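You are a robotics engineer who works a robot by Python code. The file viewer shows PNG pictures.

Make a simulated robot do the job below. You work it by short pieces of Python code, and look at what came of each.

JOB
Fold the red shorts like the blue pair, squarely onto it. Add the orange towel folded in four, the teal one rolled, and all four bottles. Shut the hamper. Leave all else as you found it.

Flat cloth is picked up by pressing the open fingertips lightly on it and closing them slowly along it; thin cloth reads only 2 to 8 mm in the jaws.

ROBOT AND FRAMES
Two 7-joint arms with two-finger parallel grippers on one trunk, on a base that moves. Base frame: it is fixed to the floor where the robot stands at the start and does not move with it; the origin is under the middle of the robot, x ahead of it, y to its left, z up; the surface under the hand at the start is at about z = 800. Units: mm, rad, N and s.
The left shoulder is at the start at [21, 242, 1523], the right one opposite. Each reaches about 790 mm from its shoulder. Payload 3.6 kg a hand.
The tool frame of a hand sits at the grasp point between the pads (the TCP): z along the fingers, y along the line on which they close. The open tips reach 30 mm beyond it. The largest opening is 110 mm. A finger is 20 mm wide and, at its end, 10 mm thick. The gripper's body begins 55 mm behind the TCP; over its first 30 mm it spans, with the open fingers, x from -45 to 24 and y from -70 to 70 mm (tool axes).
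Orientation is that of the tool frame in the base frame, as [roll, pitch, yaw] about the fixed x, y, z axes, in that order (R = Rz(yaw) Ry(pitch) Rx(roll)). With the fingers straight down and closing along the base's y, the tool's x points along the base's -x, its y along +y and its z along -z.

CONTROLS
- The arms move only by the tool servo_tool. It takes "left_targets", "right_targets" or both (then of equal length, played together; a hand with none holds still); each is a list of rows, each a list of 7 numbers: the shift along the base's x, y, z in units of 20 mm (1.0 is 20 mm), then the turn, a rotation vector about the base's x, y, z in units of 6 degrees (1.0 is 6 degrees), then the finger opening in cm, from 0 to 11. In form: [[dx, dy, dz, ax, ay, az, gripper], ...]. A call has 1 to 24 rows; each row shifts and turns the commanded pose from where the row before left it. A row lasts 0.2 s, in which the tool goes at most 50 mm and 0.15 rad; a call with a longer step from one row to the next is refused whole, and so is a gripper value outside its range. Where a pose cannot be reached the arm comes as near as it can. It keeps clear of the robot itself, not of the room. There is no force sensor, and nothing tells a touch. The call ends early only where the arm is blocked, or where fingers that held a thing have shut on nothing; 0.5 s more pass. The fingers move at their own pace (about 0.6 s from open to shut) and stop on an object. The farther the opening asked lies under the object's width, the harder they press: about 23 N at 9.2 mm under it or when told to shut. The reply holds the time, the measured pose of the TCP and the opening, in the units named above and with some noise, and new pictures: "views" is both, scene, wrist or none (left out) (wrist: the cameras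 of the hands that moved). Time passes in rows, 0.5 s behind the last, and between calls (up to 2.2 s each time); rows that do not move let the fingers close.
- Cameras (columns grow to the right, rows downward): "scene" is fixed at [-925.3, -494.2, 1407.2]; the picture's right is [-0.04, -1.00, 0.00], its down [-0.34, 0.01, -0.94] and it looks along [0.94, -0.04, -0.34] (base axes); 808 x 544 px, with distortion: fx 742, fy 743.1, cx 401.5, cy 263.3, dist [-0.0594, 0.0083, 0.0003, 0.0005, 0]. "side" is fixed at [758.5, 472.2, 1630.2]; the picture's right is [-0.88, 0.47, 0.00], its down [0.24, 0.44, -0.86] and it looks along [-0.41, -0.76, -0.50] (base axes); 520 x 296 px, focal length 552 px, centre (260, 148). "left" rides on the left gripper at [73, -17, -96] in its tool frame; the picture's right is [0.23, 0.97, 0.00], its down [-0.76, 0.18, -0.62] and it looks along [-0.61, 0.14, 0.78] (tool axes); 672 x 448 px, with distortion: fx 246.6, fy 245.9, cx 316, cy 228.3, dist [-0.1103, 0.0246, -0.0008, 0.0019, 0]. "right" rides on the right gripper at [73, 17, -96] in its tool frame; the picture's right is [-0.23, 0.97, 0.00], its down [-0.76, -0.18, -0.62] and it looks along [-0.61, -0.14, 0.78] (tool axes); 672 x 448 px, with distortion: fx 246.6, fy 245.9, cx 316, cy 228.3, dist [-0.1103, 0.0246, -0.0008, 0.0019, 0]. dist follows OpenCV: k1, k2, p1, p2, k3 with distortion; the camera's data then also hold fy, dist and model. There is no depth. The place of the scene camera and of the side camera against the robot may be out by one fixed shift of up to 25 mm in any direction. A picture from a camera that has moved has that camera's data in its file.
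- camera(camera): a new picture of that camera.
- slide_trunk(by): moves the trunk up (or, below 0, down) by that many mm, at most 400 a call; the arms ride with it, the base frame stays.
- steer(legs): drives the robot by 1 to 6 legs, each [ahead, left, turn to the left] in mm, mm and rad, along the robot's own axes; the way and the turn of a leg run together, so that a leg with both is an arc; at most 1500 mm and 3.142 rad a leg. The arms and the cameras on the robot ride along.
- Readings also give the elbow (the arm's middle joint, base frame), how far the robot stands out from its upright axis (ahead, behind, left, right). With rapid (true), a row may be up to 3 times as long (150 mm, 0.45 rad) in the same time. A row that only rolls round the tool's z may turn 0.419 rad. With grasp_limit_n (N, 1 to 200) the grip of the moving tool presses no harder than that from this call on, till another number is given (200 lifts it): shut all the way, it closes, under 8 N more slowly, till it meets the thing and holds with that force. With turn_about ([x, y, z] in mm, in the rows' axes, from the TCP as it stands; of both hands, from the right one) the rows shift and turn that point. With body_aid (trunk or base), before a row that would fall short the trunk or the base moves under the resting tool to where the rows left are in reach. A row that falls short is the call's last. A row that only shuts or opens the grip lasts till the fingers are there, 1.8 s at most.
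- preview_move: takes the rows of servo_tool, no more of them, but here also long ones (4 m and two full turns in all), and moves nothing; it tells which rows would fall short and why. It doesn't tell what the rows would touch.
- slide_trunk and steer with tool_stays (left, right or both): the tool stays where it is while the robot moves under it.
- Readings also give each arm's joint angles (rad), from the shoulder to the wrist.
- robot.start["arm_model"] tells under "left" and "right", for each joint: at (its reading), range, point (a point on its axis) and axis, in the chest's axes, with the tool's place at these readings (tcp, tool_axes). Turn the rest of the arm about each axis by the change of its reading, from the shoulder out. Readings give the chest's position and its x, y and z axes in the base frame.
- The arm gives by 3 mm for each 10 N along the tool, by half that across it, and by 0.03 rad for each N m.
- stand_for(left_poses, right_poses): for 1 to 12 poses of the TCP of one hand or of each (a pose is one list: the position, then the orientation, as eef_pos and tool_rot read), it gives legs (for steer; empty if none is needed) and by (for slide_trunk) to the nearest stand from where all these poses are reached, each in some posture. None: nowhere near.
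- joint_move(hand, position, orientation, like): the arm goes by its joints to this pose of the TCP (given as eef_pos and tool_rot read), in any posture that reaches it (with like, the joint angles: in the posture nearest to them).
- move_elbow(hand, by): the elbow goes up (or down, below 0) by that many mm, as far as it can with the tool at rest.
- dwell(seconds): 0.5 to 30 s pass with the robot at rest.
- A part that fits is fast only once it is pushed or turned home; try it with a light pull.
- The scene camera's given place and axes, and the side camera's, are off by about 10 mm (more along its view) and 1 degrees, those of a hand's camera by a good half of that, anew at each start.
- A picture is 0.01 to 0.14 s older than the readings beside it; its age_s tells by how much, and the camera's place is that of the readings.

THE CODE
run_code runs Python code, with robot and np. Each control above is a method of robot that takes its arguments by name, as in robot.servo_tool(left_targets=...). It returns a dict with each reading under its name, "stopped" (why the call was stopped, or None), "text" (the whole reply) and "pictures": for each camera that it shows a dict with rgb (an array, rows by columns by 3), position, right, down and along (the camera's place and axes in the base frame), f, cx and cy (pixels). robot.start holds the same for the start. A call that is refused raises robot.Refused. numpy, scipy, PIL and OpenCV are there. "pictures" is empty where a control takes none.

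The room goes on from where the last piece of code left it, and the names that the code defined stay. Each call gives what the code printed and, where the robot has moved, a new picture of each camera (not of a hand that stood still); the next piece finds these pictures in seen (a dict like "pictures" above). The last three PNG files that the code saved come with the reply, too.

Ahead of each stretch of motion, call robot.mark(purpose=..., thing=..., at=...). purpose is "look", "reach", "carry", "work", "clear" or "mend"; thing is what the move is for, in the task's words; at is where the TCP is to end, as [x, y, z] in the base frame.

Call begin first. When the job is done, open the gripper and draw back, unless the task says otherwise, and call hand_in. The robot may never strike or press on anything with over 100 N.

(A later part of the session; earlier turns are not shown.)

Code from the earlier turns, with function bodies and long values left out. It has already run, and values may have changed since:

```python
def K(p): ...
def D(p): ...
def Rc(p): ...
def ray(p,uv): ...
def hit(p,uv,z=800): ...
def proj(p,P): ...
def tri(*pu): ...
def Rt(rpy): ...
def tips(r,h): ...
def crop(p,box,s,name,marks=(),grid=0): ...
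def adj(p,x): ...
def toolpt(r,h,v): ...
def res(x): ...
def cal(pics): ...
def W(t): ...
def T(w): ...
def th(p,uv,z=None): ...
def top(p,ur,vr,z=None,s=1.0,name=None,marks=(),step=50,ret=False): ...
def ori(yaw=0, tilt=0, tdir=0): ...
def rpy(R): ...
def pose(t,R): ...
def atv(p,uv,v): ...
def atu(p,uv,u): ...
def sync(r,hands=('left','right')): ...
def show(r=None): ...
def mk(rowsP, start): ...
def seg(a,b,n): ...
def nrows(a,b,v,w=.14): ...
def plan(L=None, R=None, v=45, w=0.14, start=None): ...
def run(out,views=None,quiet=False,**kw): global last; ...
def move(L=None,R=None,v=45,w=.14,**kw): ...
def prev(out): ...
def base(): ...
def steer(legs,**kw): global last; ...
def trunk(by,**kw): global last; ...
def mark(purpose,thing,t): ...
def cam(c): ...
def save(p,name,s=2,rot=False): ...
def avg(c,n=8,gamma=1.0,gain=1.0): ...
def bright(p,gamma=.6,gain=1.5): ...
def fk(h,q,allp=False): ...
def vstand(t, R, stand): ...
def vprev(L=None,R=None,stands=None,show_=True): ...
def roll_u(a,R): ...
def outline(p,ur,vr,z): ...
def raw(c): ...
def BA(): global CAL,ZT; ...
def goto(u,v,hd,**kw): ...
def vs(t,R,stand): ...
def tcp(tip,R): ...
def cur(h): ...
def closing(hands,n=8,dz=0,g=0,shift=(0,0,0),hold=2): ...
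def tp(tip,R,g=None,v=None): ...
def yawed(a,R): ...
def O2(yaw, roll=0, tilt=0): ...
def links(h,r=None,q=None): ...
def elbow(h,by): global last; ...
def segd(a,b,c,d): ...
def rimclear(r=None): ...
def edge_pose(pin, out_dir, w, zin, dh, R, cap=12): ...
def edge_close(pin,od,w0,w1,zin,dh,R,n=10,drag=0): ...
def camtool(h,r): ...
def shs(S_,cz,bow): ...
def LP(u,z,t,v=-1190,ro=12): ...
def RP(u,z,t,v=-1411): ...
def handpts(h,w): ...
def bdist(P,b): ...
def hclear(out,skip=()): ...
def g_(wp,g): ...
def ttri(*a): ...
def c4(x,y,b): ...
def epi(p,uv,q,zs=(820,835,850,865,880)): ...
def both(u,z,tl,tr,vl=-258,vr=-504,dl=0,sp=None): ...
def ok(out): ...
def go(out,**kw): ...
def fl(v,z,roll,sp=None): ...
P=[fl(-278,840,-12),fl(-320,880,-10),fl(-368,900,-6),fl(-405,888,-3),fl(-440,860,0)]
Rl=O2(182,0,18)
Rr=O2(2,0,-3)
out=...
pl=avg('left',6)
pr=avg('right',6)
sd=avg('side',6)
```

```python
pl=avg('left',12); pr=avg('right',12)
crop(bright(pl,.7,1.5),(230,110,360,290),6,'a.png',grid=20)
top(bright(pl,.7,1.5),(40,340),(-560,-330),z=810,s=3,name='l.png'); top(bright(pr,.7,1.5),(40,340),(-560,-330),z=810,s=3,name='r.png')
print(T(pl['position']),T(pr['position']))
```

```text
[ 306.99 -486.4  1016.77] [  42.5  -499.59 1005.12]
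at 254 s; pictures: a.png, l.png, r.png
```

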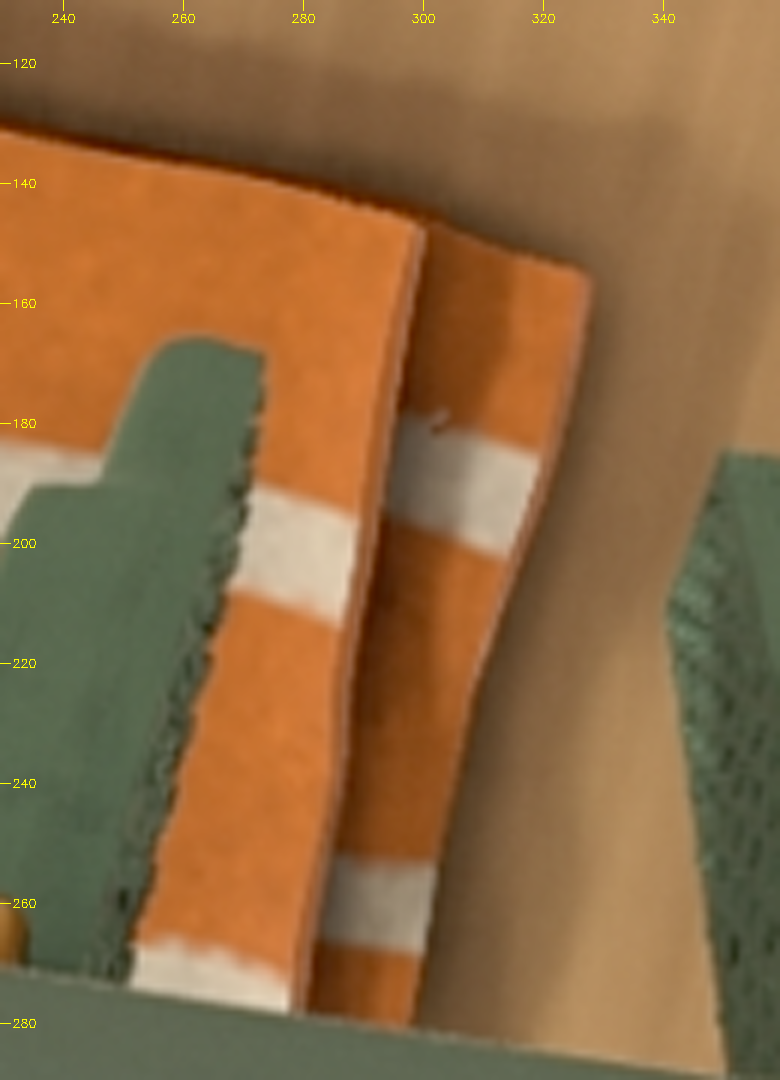

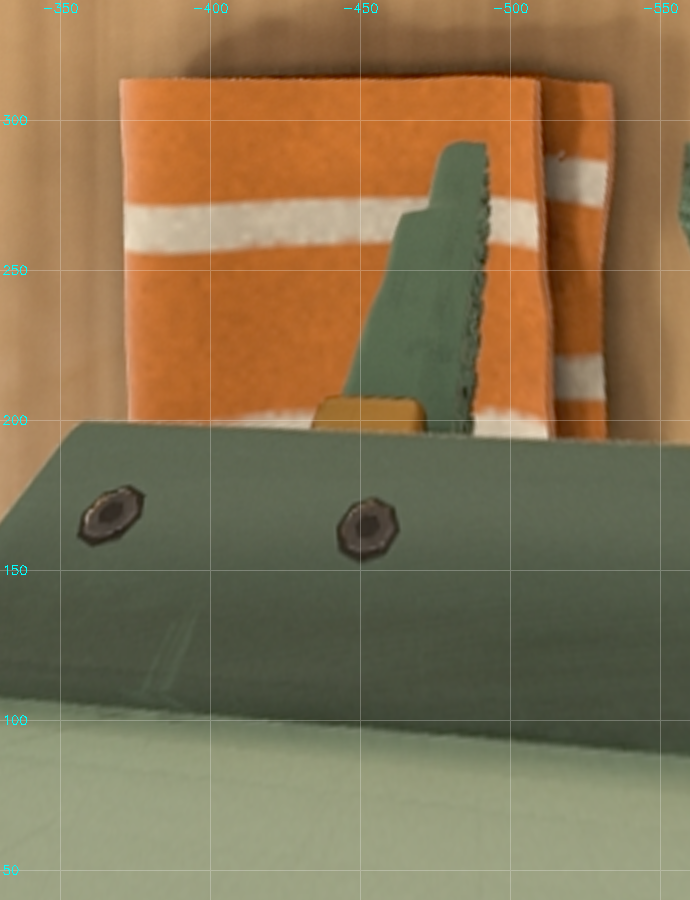

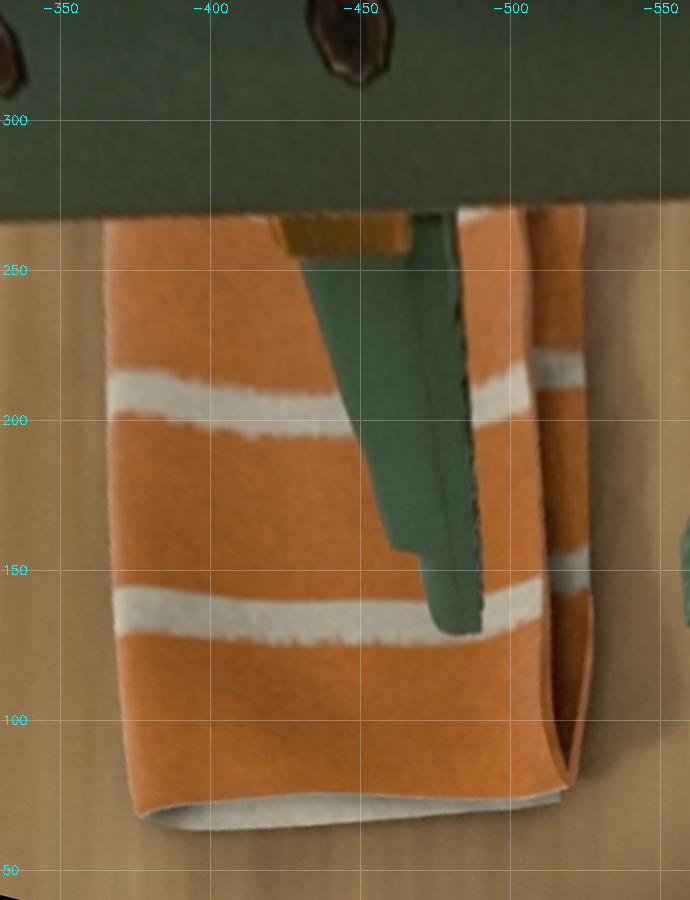

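```python
odv=np.array([0,1.]); pinL=np.array([278.,-404]); pinR=np.array([103.,-404])
RLf=O2(180,0,14); RRn=O2(0,0,-2)
tl,RLa=edge_pose(pinL,odv,48,813.5,8,RLf); tr,RRa=edge_pose(pinR,odv,48,810,8,RRn)
mark('reach','orange towel',tcp(tl,RLa))
go(plan(L=[tp(tl+[0,-25,55],RLa,48),tp(tl+[0,0,30],RLa,48),tp(tl+[0,0,4],RLa,48,10)],R=[tp(tr+[0,-25,55],RRa,48),tp(tr+[0,0,30],RRa,48),tp(tr+[0,0,4],RRa,48,10)]))
pl=avg('left',6); pr=avg('right',6)
crop(bright(pl,.7,1.5),(160,60,460,300),4,'l.png',grid=20); crop(bright(pr,.7,1.5),(160,60,460,300),4,'r.png',grid=20)
```

```text
left T [ 270.4 -376.2  842.4] err [-0.3  0.1 -0.6] z [ 0.24 -0.13 -0.96] y [ 0.   -0.99  0.14] grip 47.9 elb [ 117. -108. 1139.] q [ 1.3   0.2  -1.82  1.36  1.36 -1.18 -1.43]
right T [ 104.3 -375.6  840.3] err [ 0.3  0.5 -0.1] z [-0.04 -0.14 -0.99] y [-0.01  0.99 -0.14] grip 46.4 elb [  81. -636. 1068.] q [ 1.02  0.12 -1.62  1.63  1.62 -2.    2.2 ]
base [-220.02 -381.01] 0.2 chest [-190.47 -384.97 1257.3 ] t 256.0 stopped None
at 256 s; pictures: scene, right, left, side, l.png, r.png
```

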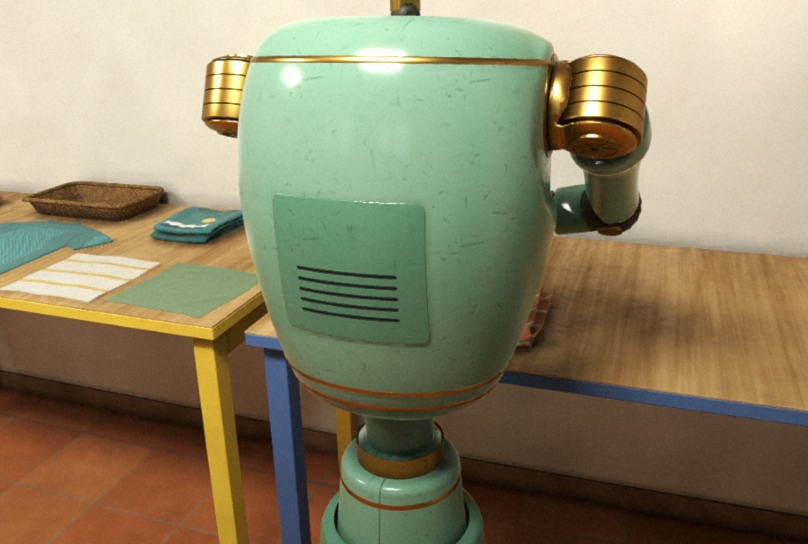

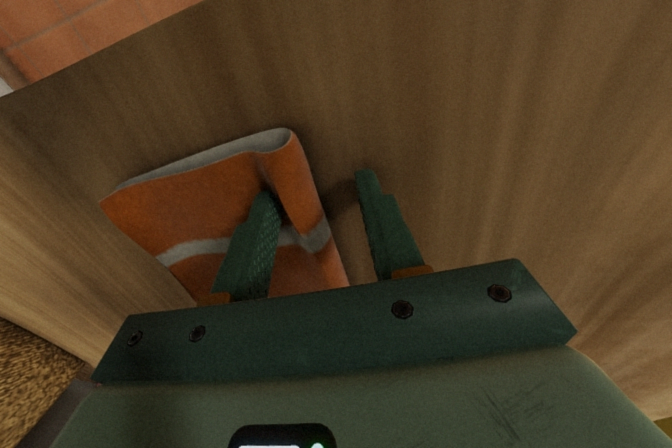

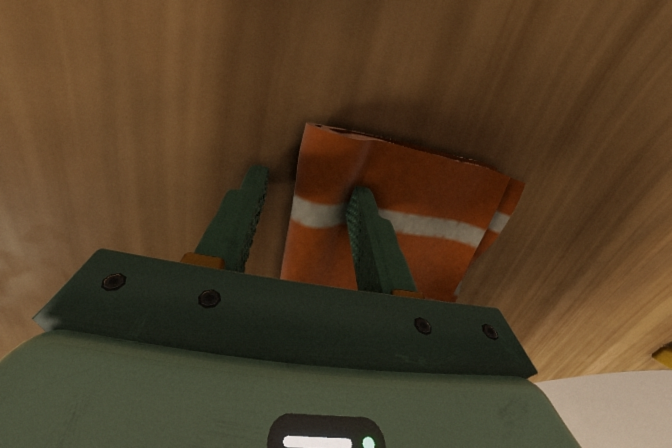

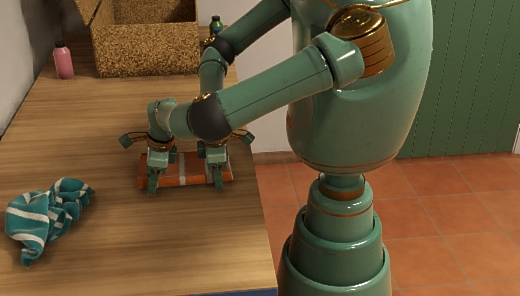

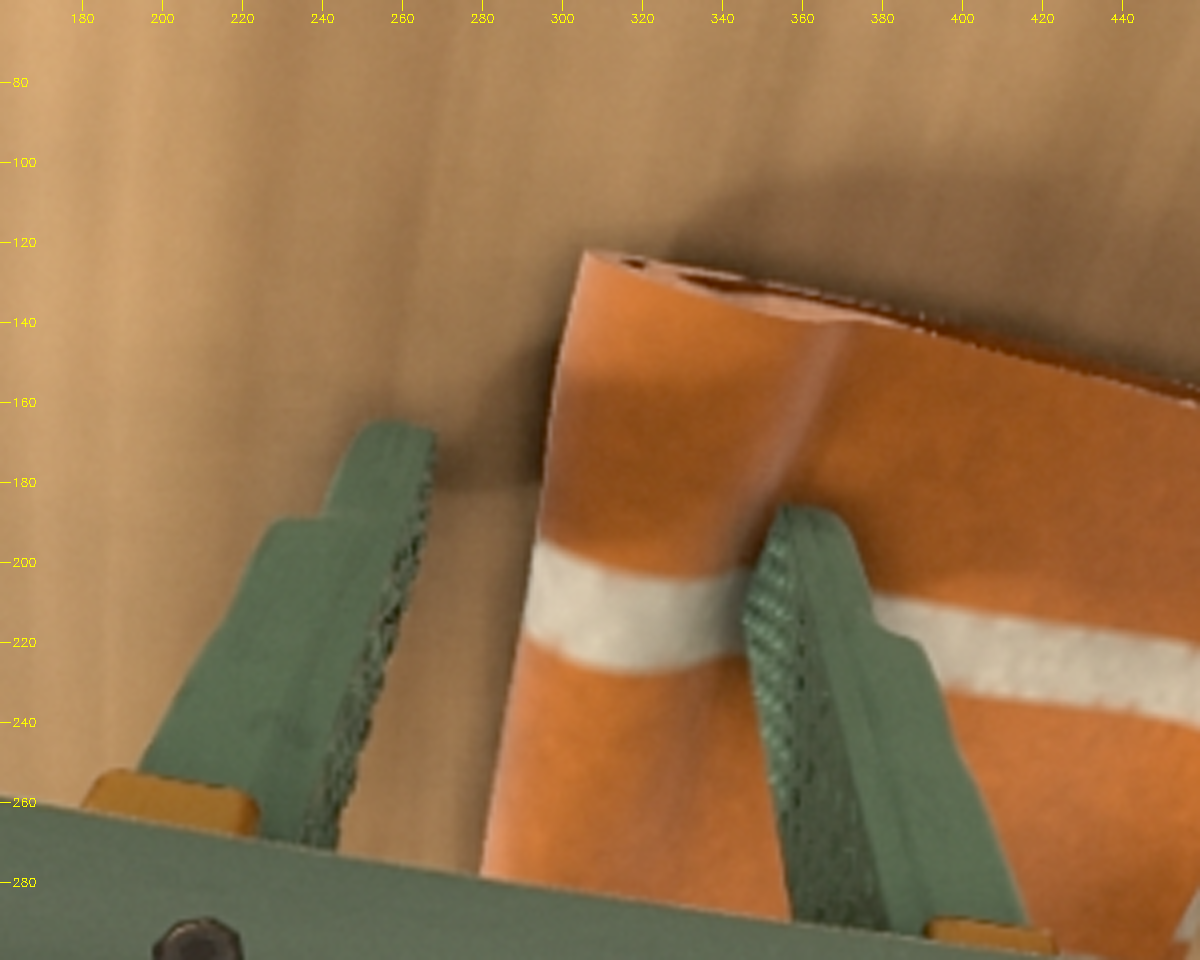

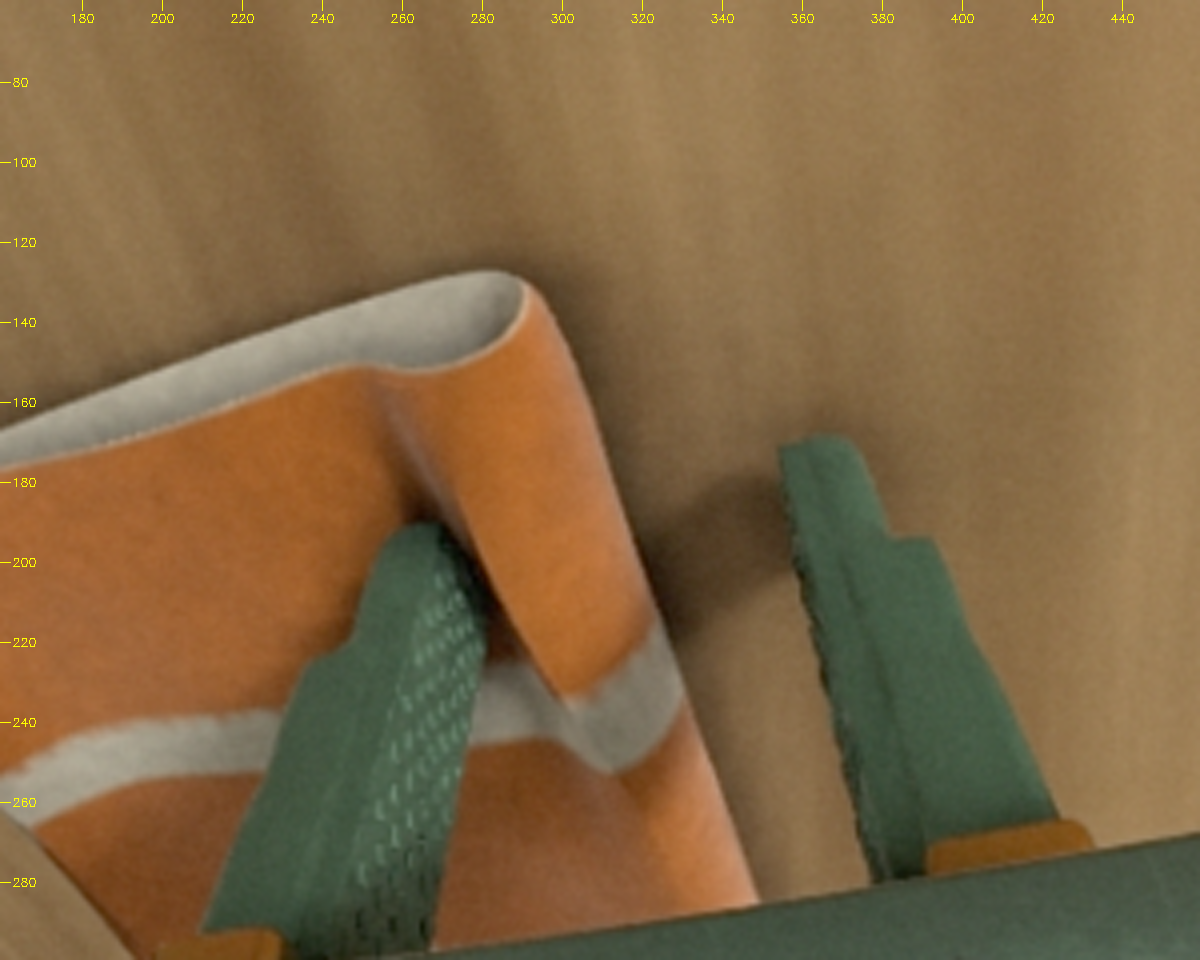

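```python
out=plan(L=[tp(tl+[0,0,-1],RLa,48,3)],R=[tp(tr+[0,0,-1],RRa,48,3)])
out['left']+=edge_close(pinL,odv,48,8,811.5,8,RLf,n=8); out['right']+=edge_close(pinR,odv,48,8,808.5,8,RRn,n=8)
go(out)
pl=avg('left',6); pr=avg('right',6)
crop(bright(pl,.7,1.5),(160,60,460,300),4,'l.png',grid=20); crop(bright(pr,.7,1.5),(160,60,460,300),4,'r.png',grid=20)
```

```text
left T [ 270.  -393.1  840.7] err [-0.7  0.9  1.6] z [ 0.24 -0.2  -0.95] y [ 0.01 -0.98  0.21] grip 10.3 elb [ 113. -111. 1131.] q [ 1.27  0.19 -1.79  1.34  1.34 -1.1  -1.46]
right T [ 104.1 -392.6  838.6] err [0.1 1.3 1.6] z [-0.03 -0.21 -0.98] y [-0.01  0.98 -0.21] grip 11.6 elb [  84. -637. 1074.] q [ 1.05  0.13 -1.66  1.63  1.67 -2.05  2.25]
base [-220.02 -381.01] 0.2 chest [-191.27 -384.31 1257.4 ] t 259.1 stopped None
at 259 s; pictures: scene, right, left, side, l.png, r.png
```

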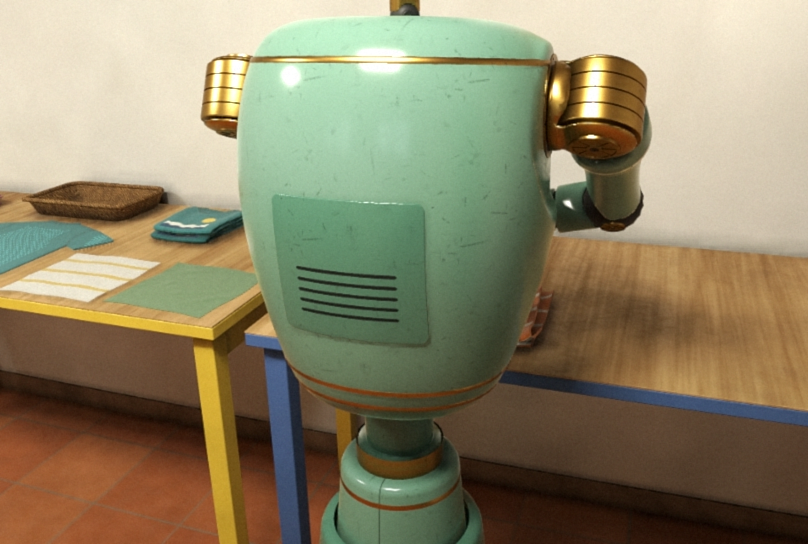

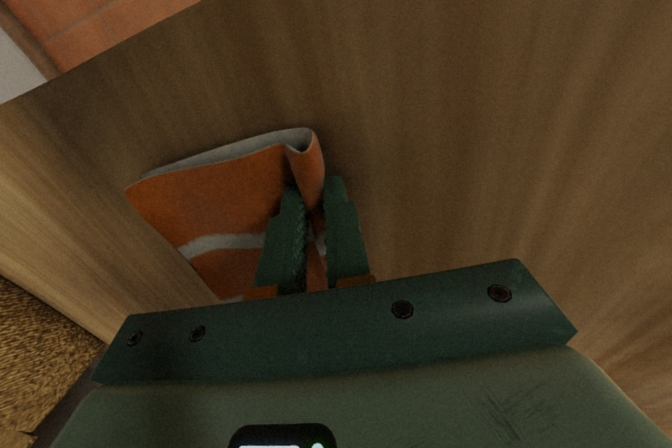

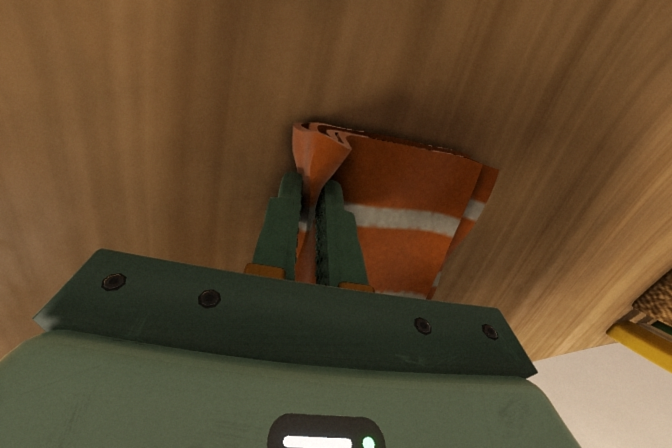

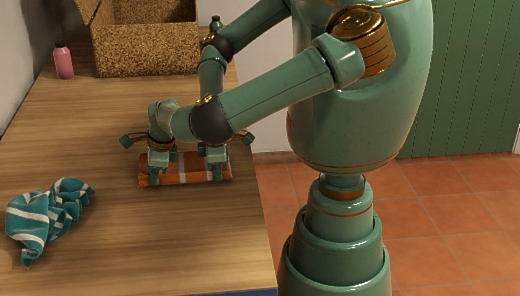

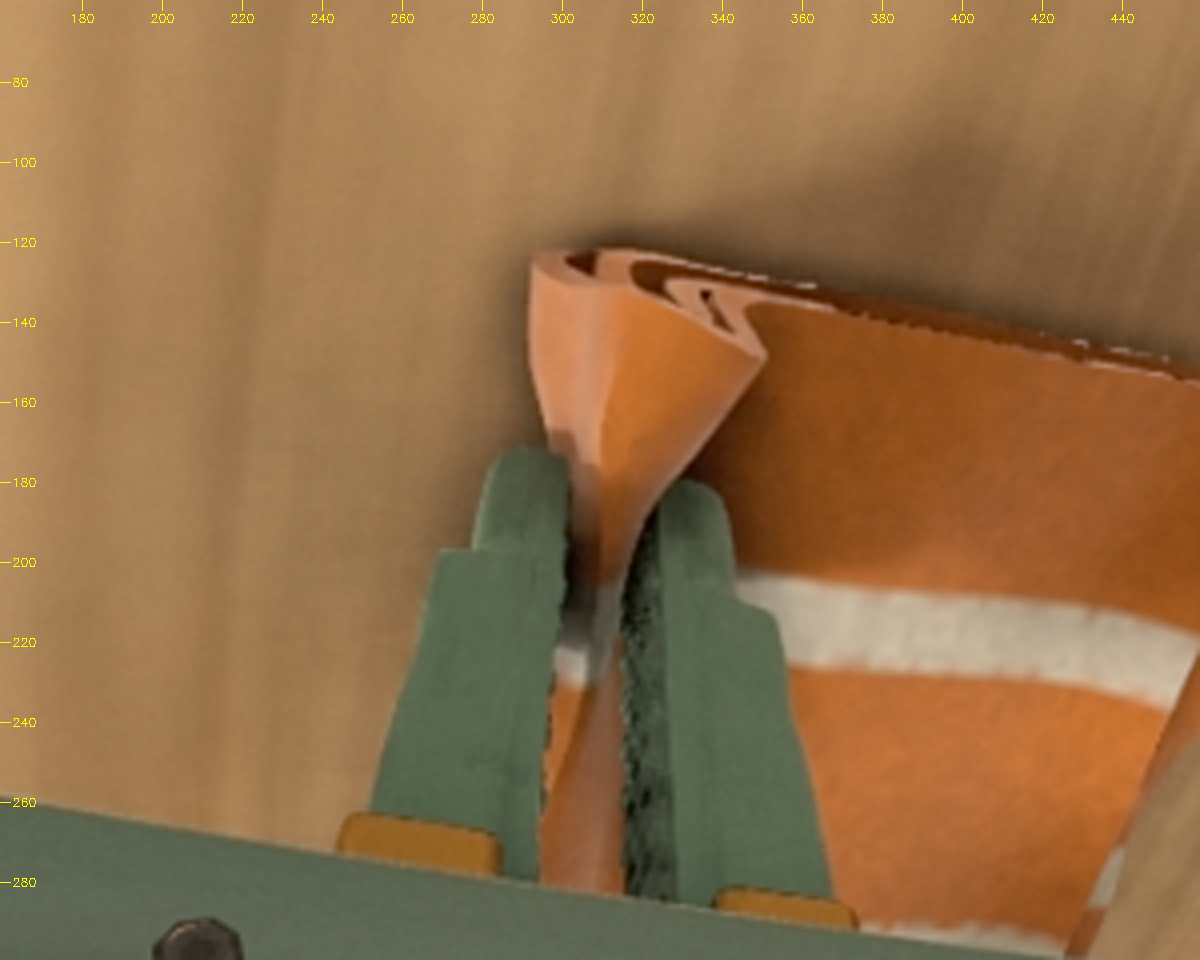

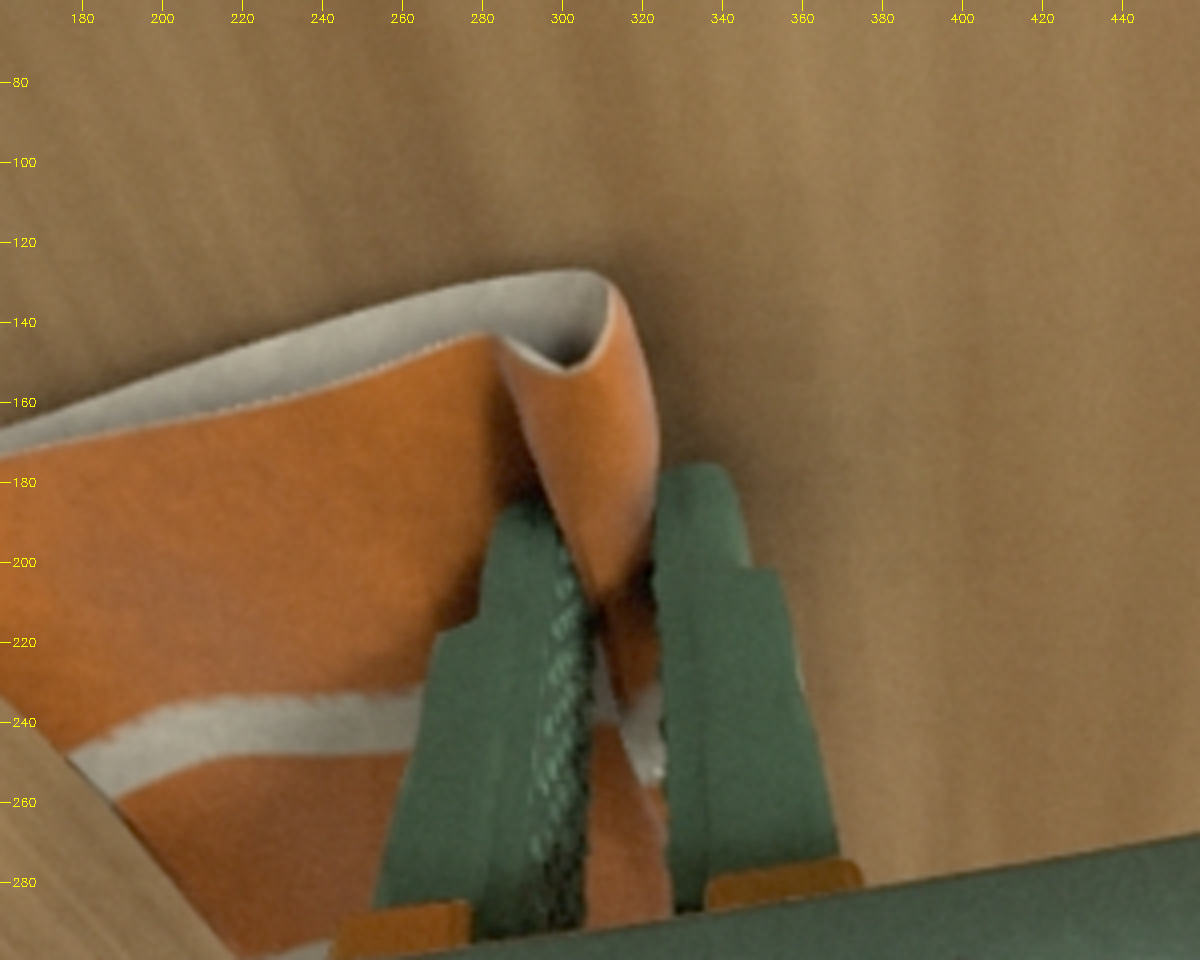

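```python
def pair(C,phi,z,tL,tR,half=87,sp=None):
    d=np.array([np.cos(np.radians(phi)),np.sin(np.radians(phi))]); C=np.array(C,float)
    return tp(np.r_[C+half*d,z],ori(180+phi,*tL),0,sp),tp(np.r_[C-half*d,z],ori(phi,*tR),0,sp)
P=[pair((190,-420),0,865,(15,-25),(6,-100)),pair((200,-430),15,945,(14,-10),(4,-60)),pair((260,-400),55,1015,(16,0),(10,0)),pair((330,-372),100,1075,(20,10),(20,10))]
out=plan(L=[p[0] for p in P],R=[p[1] for p in P],v=30); print(len(out['left']))
print([round(np.linalg.norm((a[0]+30*a[1][:,2])-(b[0]+30*b[1][:,2]))) for a,b in zip(out['left'],out['right'])])
mark('carry','orange towel',(275,-1215,880))
go(out); trunk(75)
pl=avg('left',4); pr=avg('right',4); sd=avg('side',6)
save(bright(pl,.7,1.5),'l.png',1.5); save(bright(pr,.7,1.5),'r.png',1.5); crop(sd,(40,0,220,160),6,'b.png',grid=20)
```

```text
18
[175, 174, 174, 173, 173, 174, 168, 165, 164, 165, 168, 174, 167, 163, 161, 163, 167, 174]
left T [ 305.  -289.8 1101.6] err [ 0.3 -1.7 -1.6] z [ 0.33  0.06 -0.94] y [0.93 0.17 0.34] grip 9.1 elb [ 116.  -46. 1334.] q [ 1.95  0.4  -1.87  1.69  1.93 -1.56  0.36]
right T [ 335.4 -457.7 1102.4] err [ 0.4  1.7 -0.8] z [ 0.33  0.06 -0.94] y [-0.93 -0.17 -0.33] grip 8.4 elb [ 121. -682. 1156.] q [ 1.27  0.26 -0.92  1.55  1.71 -2.31  0.05]
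base [-220.02 -381.01] 0.2 chest [-190.42 -384.84 1258.6 ] t 263.2 stopped None
left T [ 305.3 -290.  1175.7] err [0. 0. 0.] z [ 0.34  0.06 -0.94] y [0.92 0.17 0.34] grip 9.1 elb [ 107.  -46. 1383.] q [ 1.81  0.4  -1.75  1.62  1.9  -1.67  0.35]
right T [ 335.9 -457.9 1176.9] err [0. 0. 0.] z [ 0.34  0.07 -0.94] y [-0.92 -0.17 -0.34] grip 8.4 elb [ 115. -705. 1288.] q [ 1.44  0.34 -1.23  1.48  1.74 -1.96 -0.07]
base [-220.02 -381.01] 0.2 chest [-204.68 -385.13 1331.9 ] t 264.9 stopped None
at 267 s; pictures: scene, right, left, side, l.png, r.png, b.png
```

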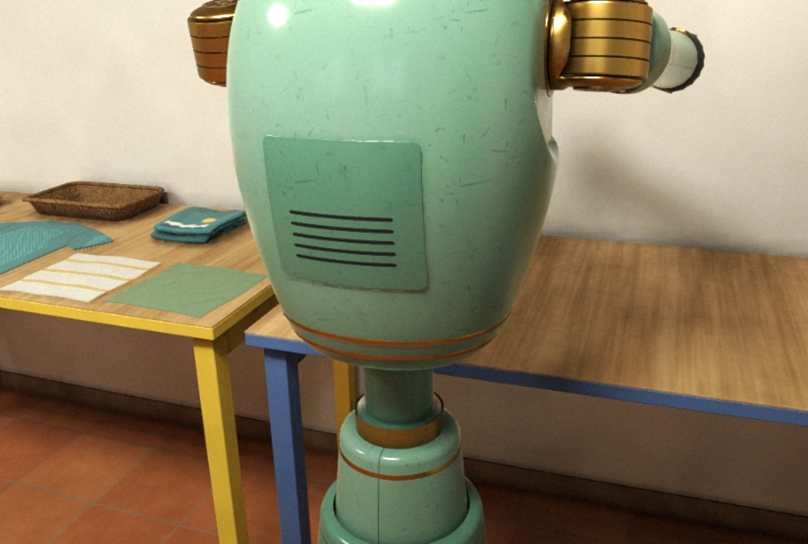

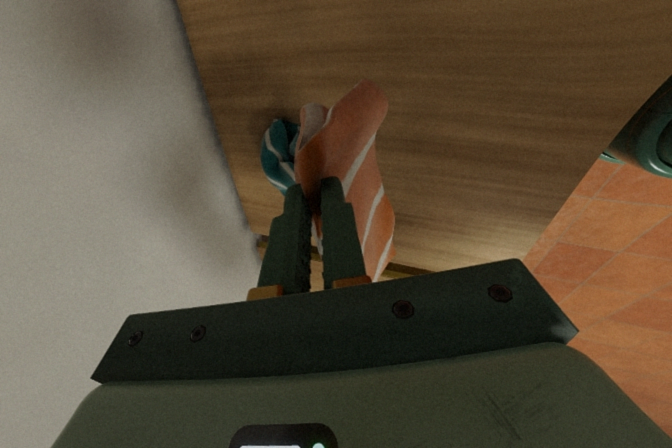

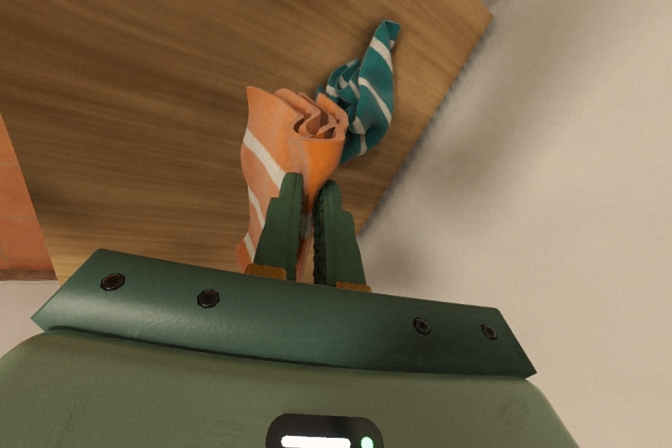

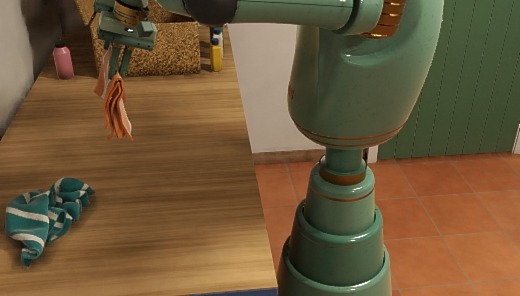

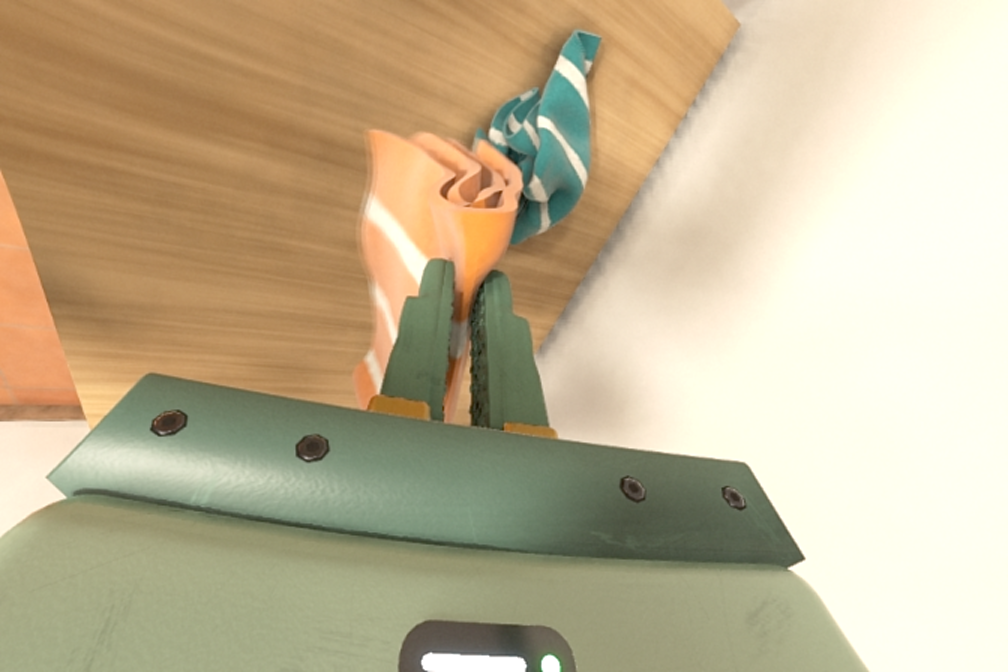

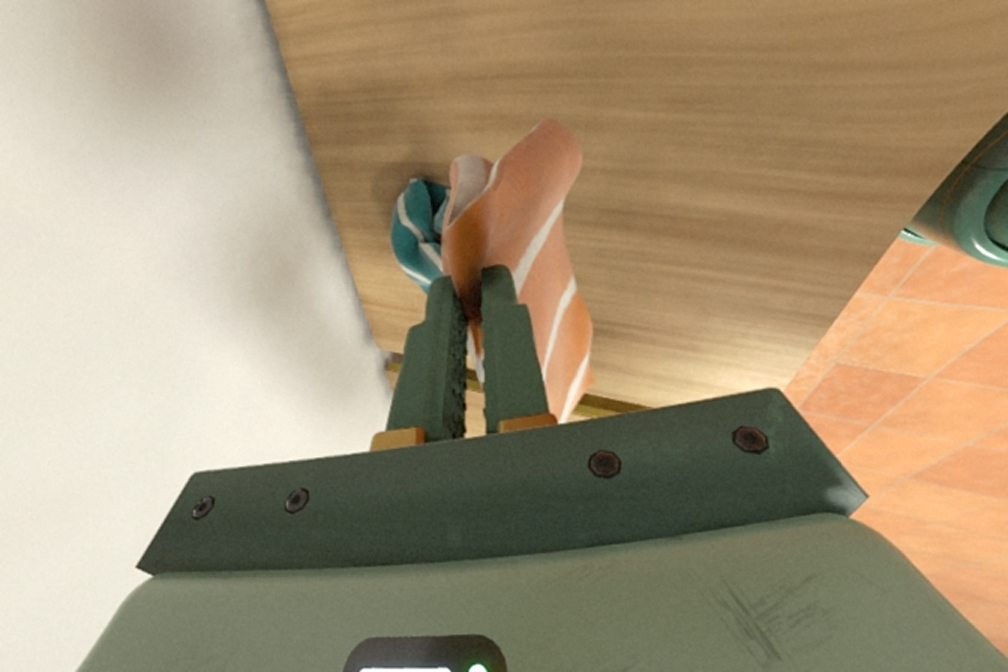

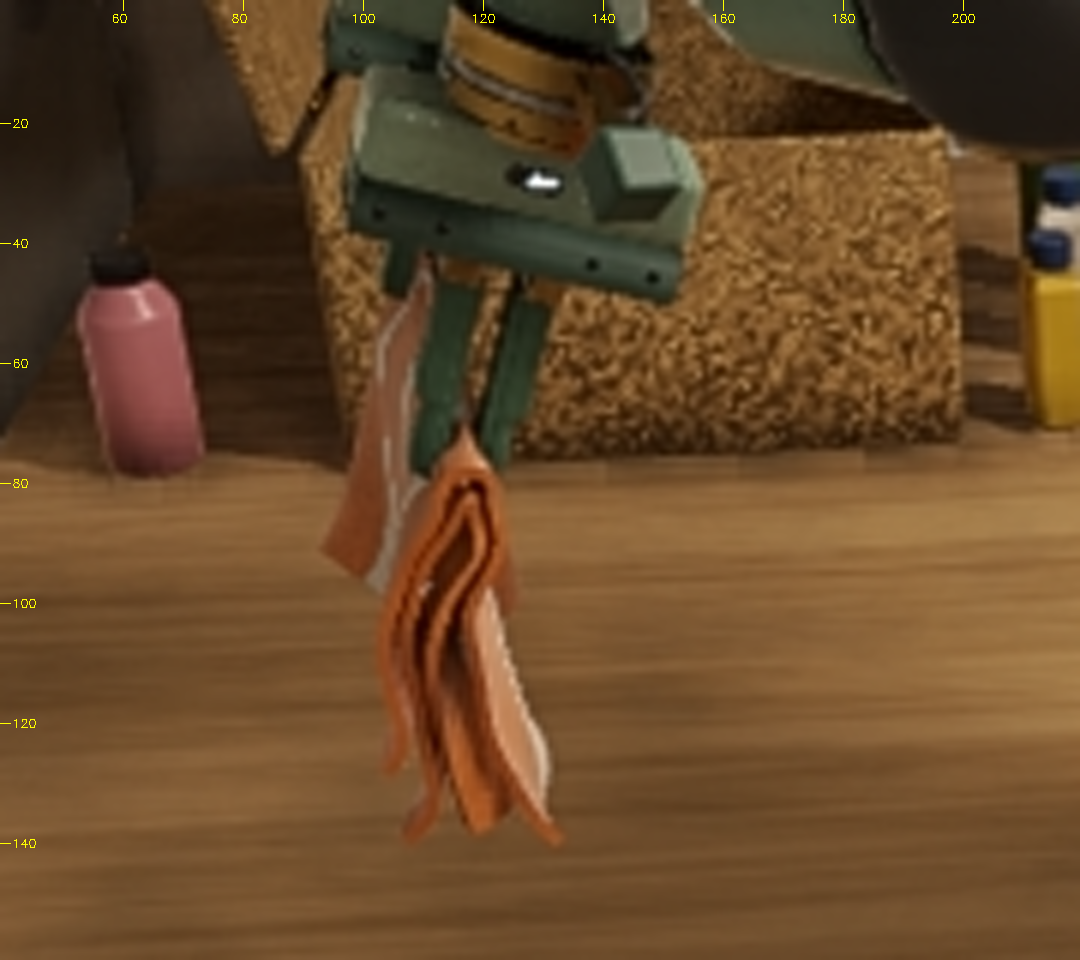

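```python
print([atv(sd,uv,-255).round() for uv in[(133,140),(120,138),(108,139),(104,128)]],[atv(sd,uv,-495).round() for uv in[(93,91),(103,98)]])
goto(-200,-1210,-10)
rimclear()
pl=avg('left',4); pr=avg('right',4)
save(bright(pl,.7,1.5),'l.png',1.5); save(bright(pr,.7,1.5),'r.png',1.5)
```

```text
[array([[ 285., -255., 1013.]]), array([[ 312., -255., 1020.]]), array([[ 338., -255., 1019.]]), array([[ 343., -255., 1046.]])] [array([[ 404., -495., 1026.]]), array([[ 382., -495., 1006.]])]
left T [  333.5 -1211.   1176.4] err [0. 0. 0.] z [ 0.34 -0.   -0.94] y [0.94 0.01 0.34] grip 9.1 elb [ 181. -937. 1384.] q [ 1.81  0.4  -1.75  1.62  1.9  -1.67  0.36]
right T [  334.4 -1382.   1177.8] err [0. 0. 0.] z [ 0.35  0.01 -0.94] y [-0.94 -0.01 -0.35] grip 8.6 elb [   73. -1587.  1288.] q [ 1.44  0.35 -1.23  1.48  1.74 -1.95 -0.07]
base [ -204.33 -1210.36] -9.9 chest [ -185.37 -1214.68  1332.  ] t 272.3 stopped None
left rim dist: upper 414 fore 370 wrist 323
right rim dist: upper 302 fore 302 wrist 344
at 274 s; pictures: scene, right, left, side, l.png, r.png
```

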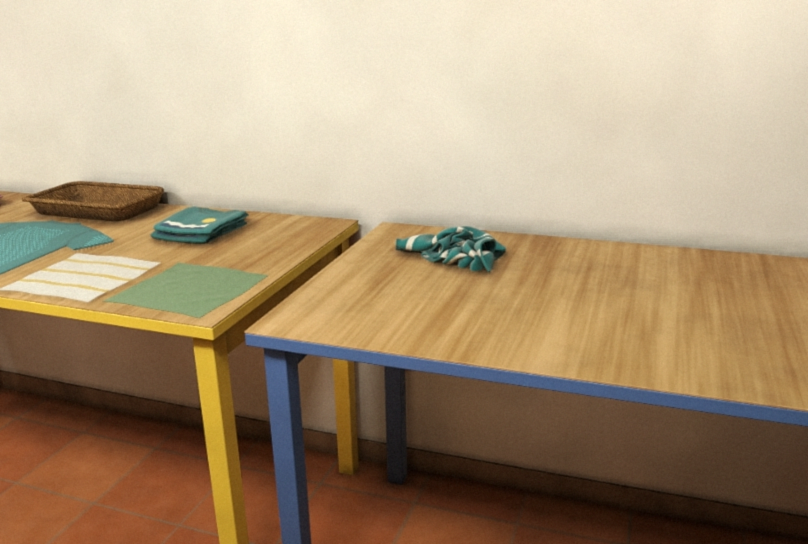

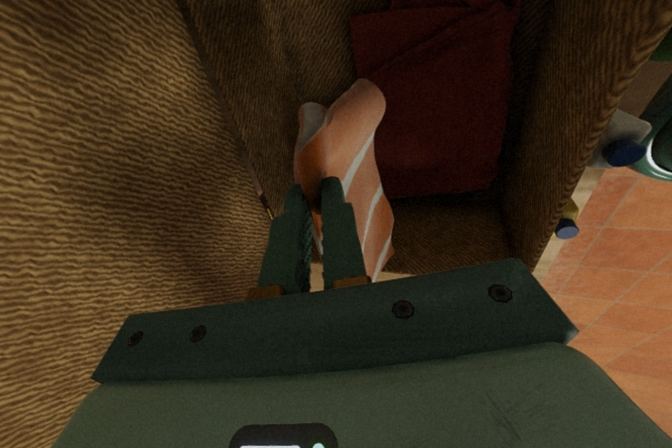

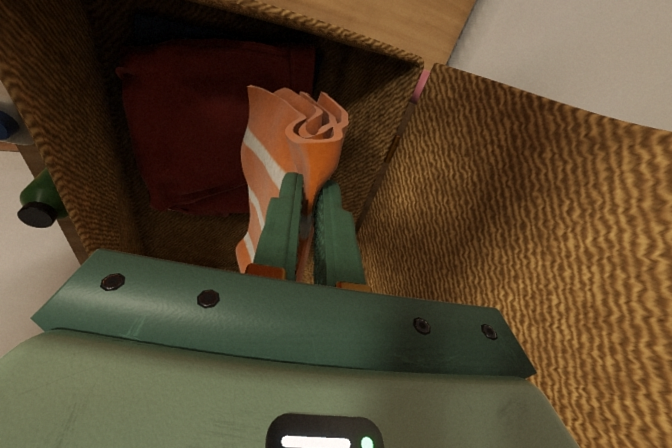

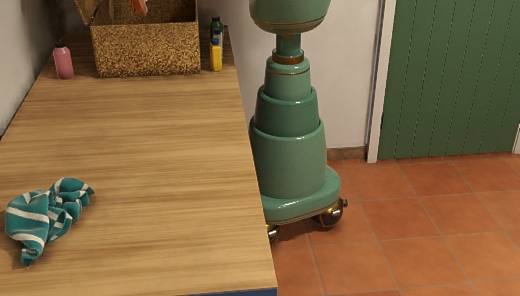

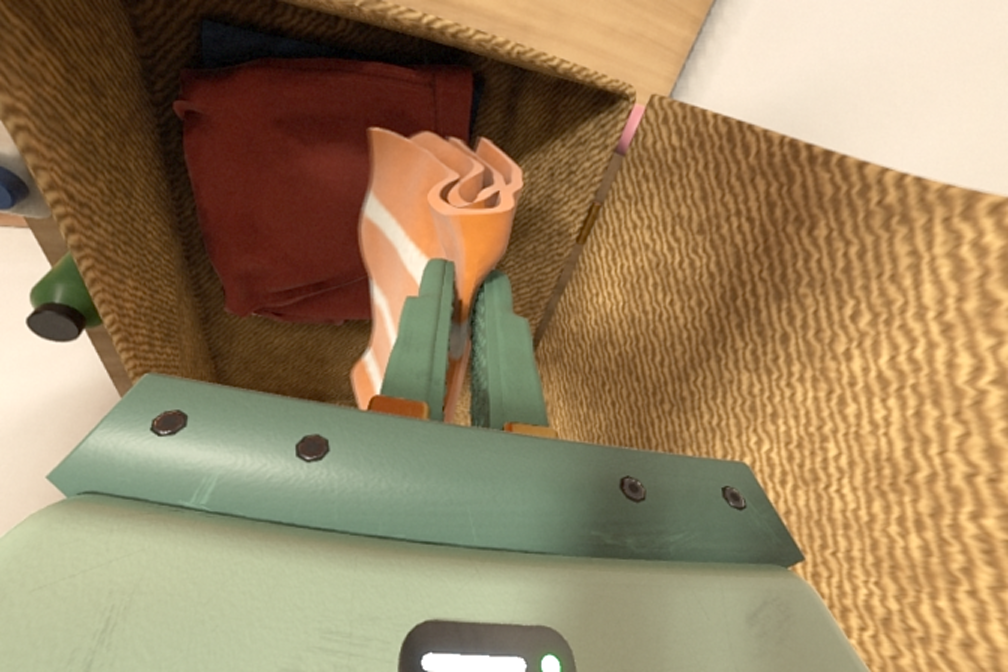

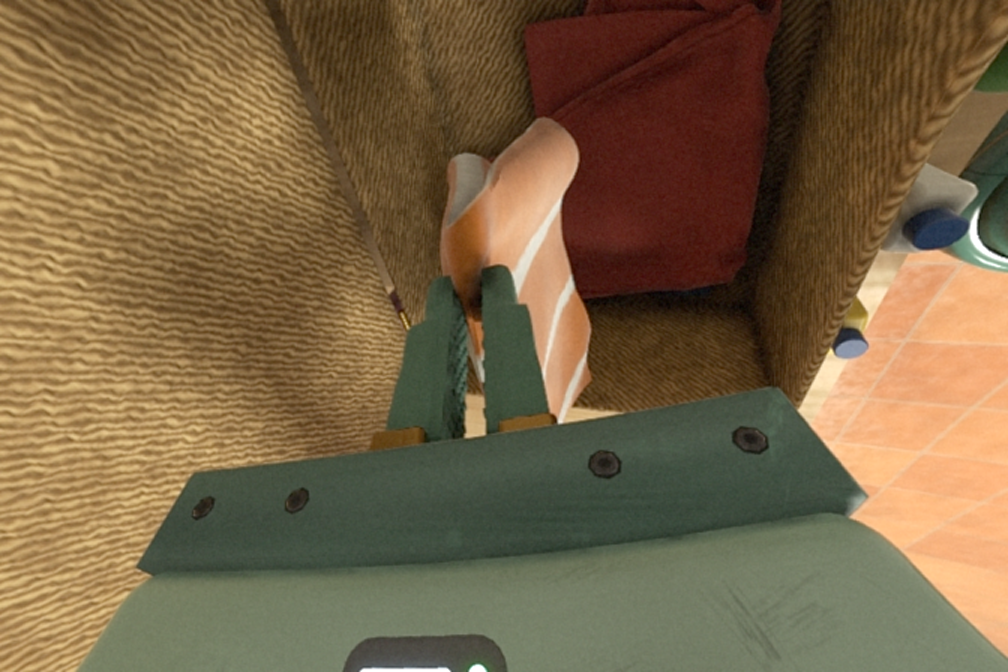

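```python
def hb(u,z,tilt,roll=0,g=0,sp=None,vl=-1216,vr=-1389,rr=None): return tp((u,vl,z),O2(270,roll,tilt),g,sp),tp((u,vr,z),O2(90,roll*.6 if rr is None else rr,tilt),g,sp)
PA=[hb(400,1070,28),hb(428,985,32)]
PB=[hb(422,962,32,0,0,12),hb(372,955,27,3,0,18),hb(332,936,21,10,0,18),hb(297,902,15,15,0,18),hb(274,864,10,17,0,18),hb(268,850,9,17,0,10)]
o=plan(L=[p[0] for p in PA+PB],R=[p[1] for p in PA+PB]); print(len(o['left'])); hclear(o); prev(o)
```

```text
21
left {'front': (39, 20), 'back': (58, 4), 'left': (15, 19)}
right {'front': (39, 20), 'back': (58, 4)}
every row is in reach
at 274 s; pictures: scene, side
```

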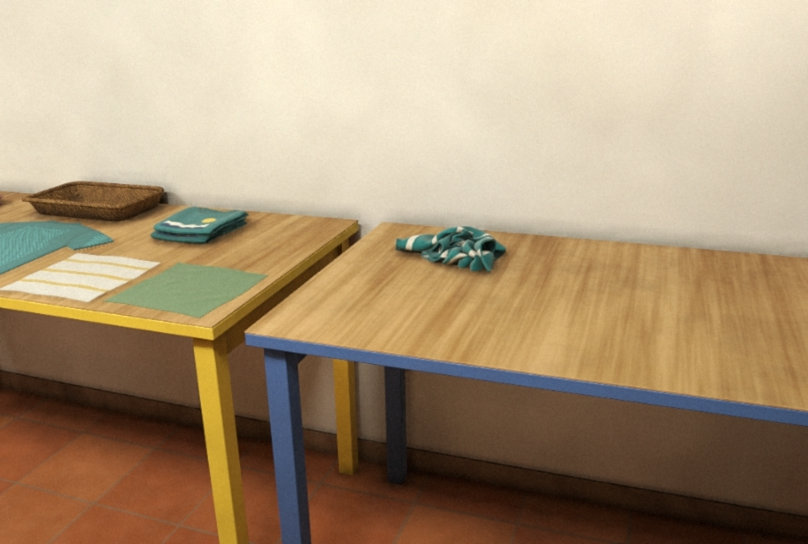

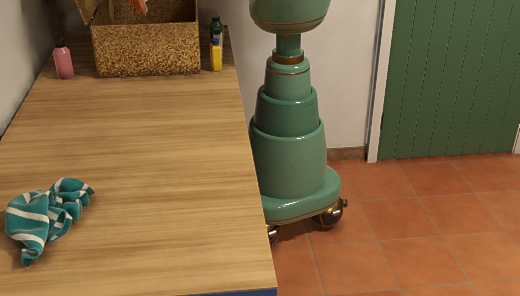

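```python
PA=[hb(395,1070,26),hb(424,985,31)]; PB[0]=hb(420,962,31,0,0,12)
o=plan(L=[p[0] for p in PA+PB[:2]],R=[p[1] for p in PA+PB[:2]],v=30)
go(o); rimclear()
pl=avg('left',4); pr=avg('right',4)
save(bright(pl,.7,1.5),'l.png',1.5); save(bright(pr,.7,1.5),'r.png',1.5)
```

```text
left T [  357.5 -1220.2   982.5] err [-0.9 -2.6  0.8] z [ 0.45  0.05 -0.89] y [0.89 0.01 0.46] grip 8.9 elb [ 182. -978. 1263.] q [ 1.43  0.27 -1.88  1.38  1.33 -1.39  0.38]
right T [  356.8 -1389.5   982.3] err [-1.6  0.5  0.6] z [ 0.46  0.04 -0.89] y [-0.89 -0.01 -0.46] grip 8.4 elb [   41. -1572.  1179.] q [ 1.07  0.31 -1.28  1.29  1.12 -1.37 -0.39]
base [ -204.42 -1210.4 ] -9.9 chest [ -186.05 -1215.7   1331.2 ] t 276.8 stopped None
left rim dist: upper 306 fore 188 wrist 152
right rim dist: upper 211 fore 166 wrist 189
at 278 s; pictures: scene, right, left, side, l.png, r.png
```

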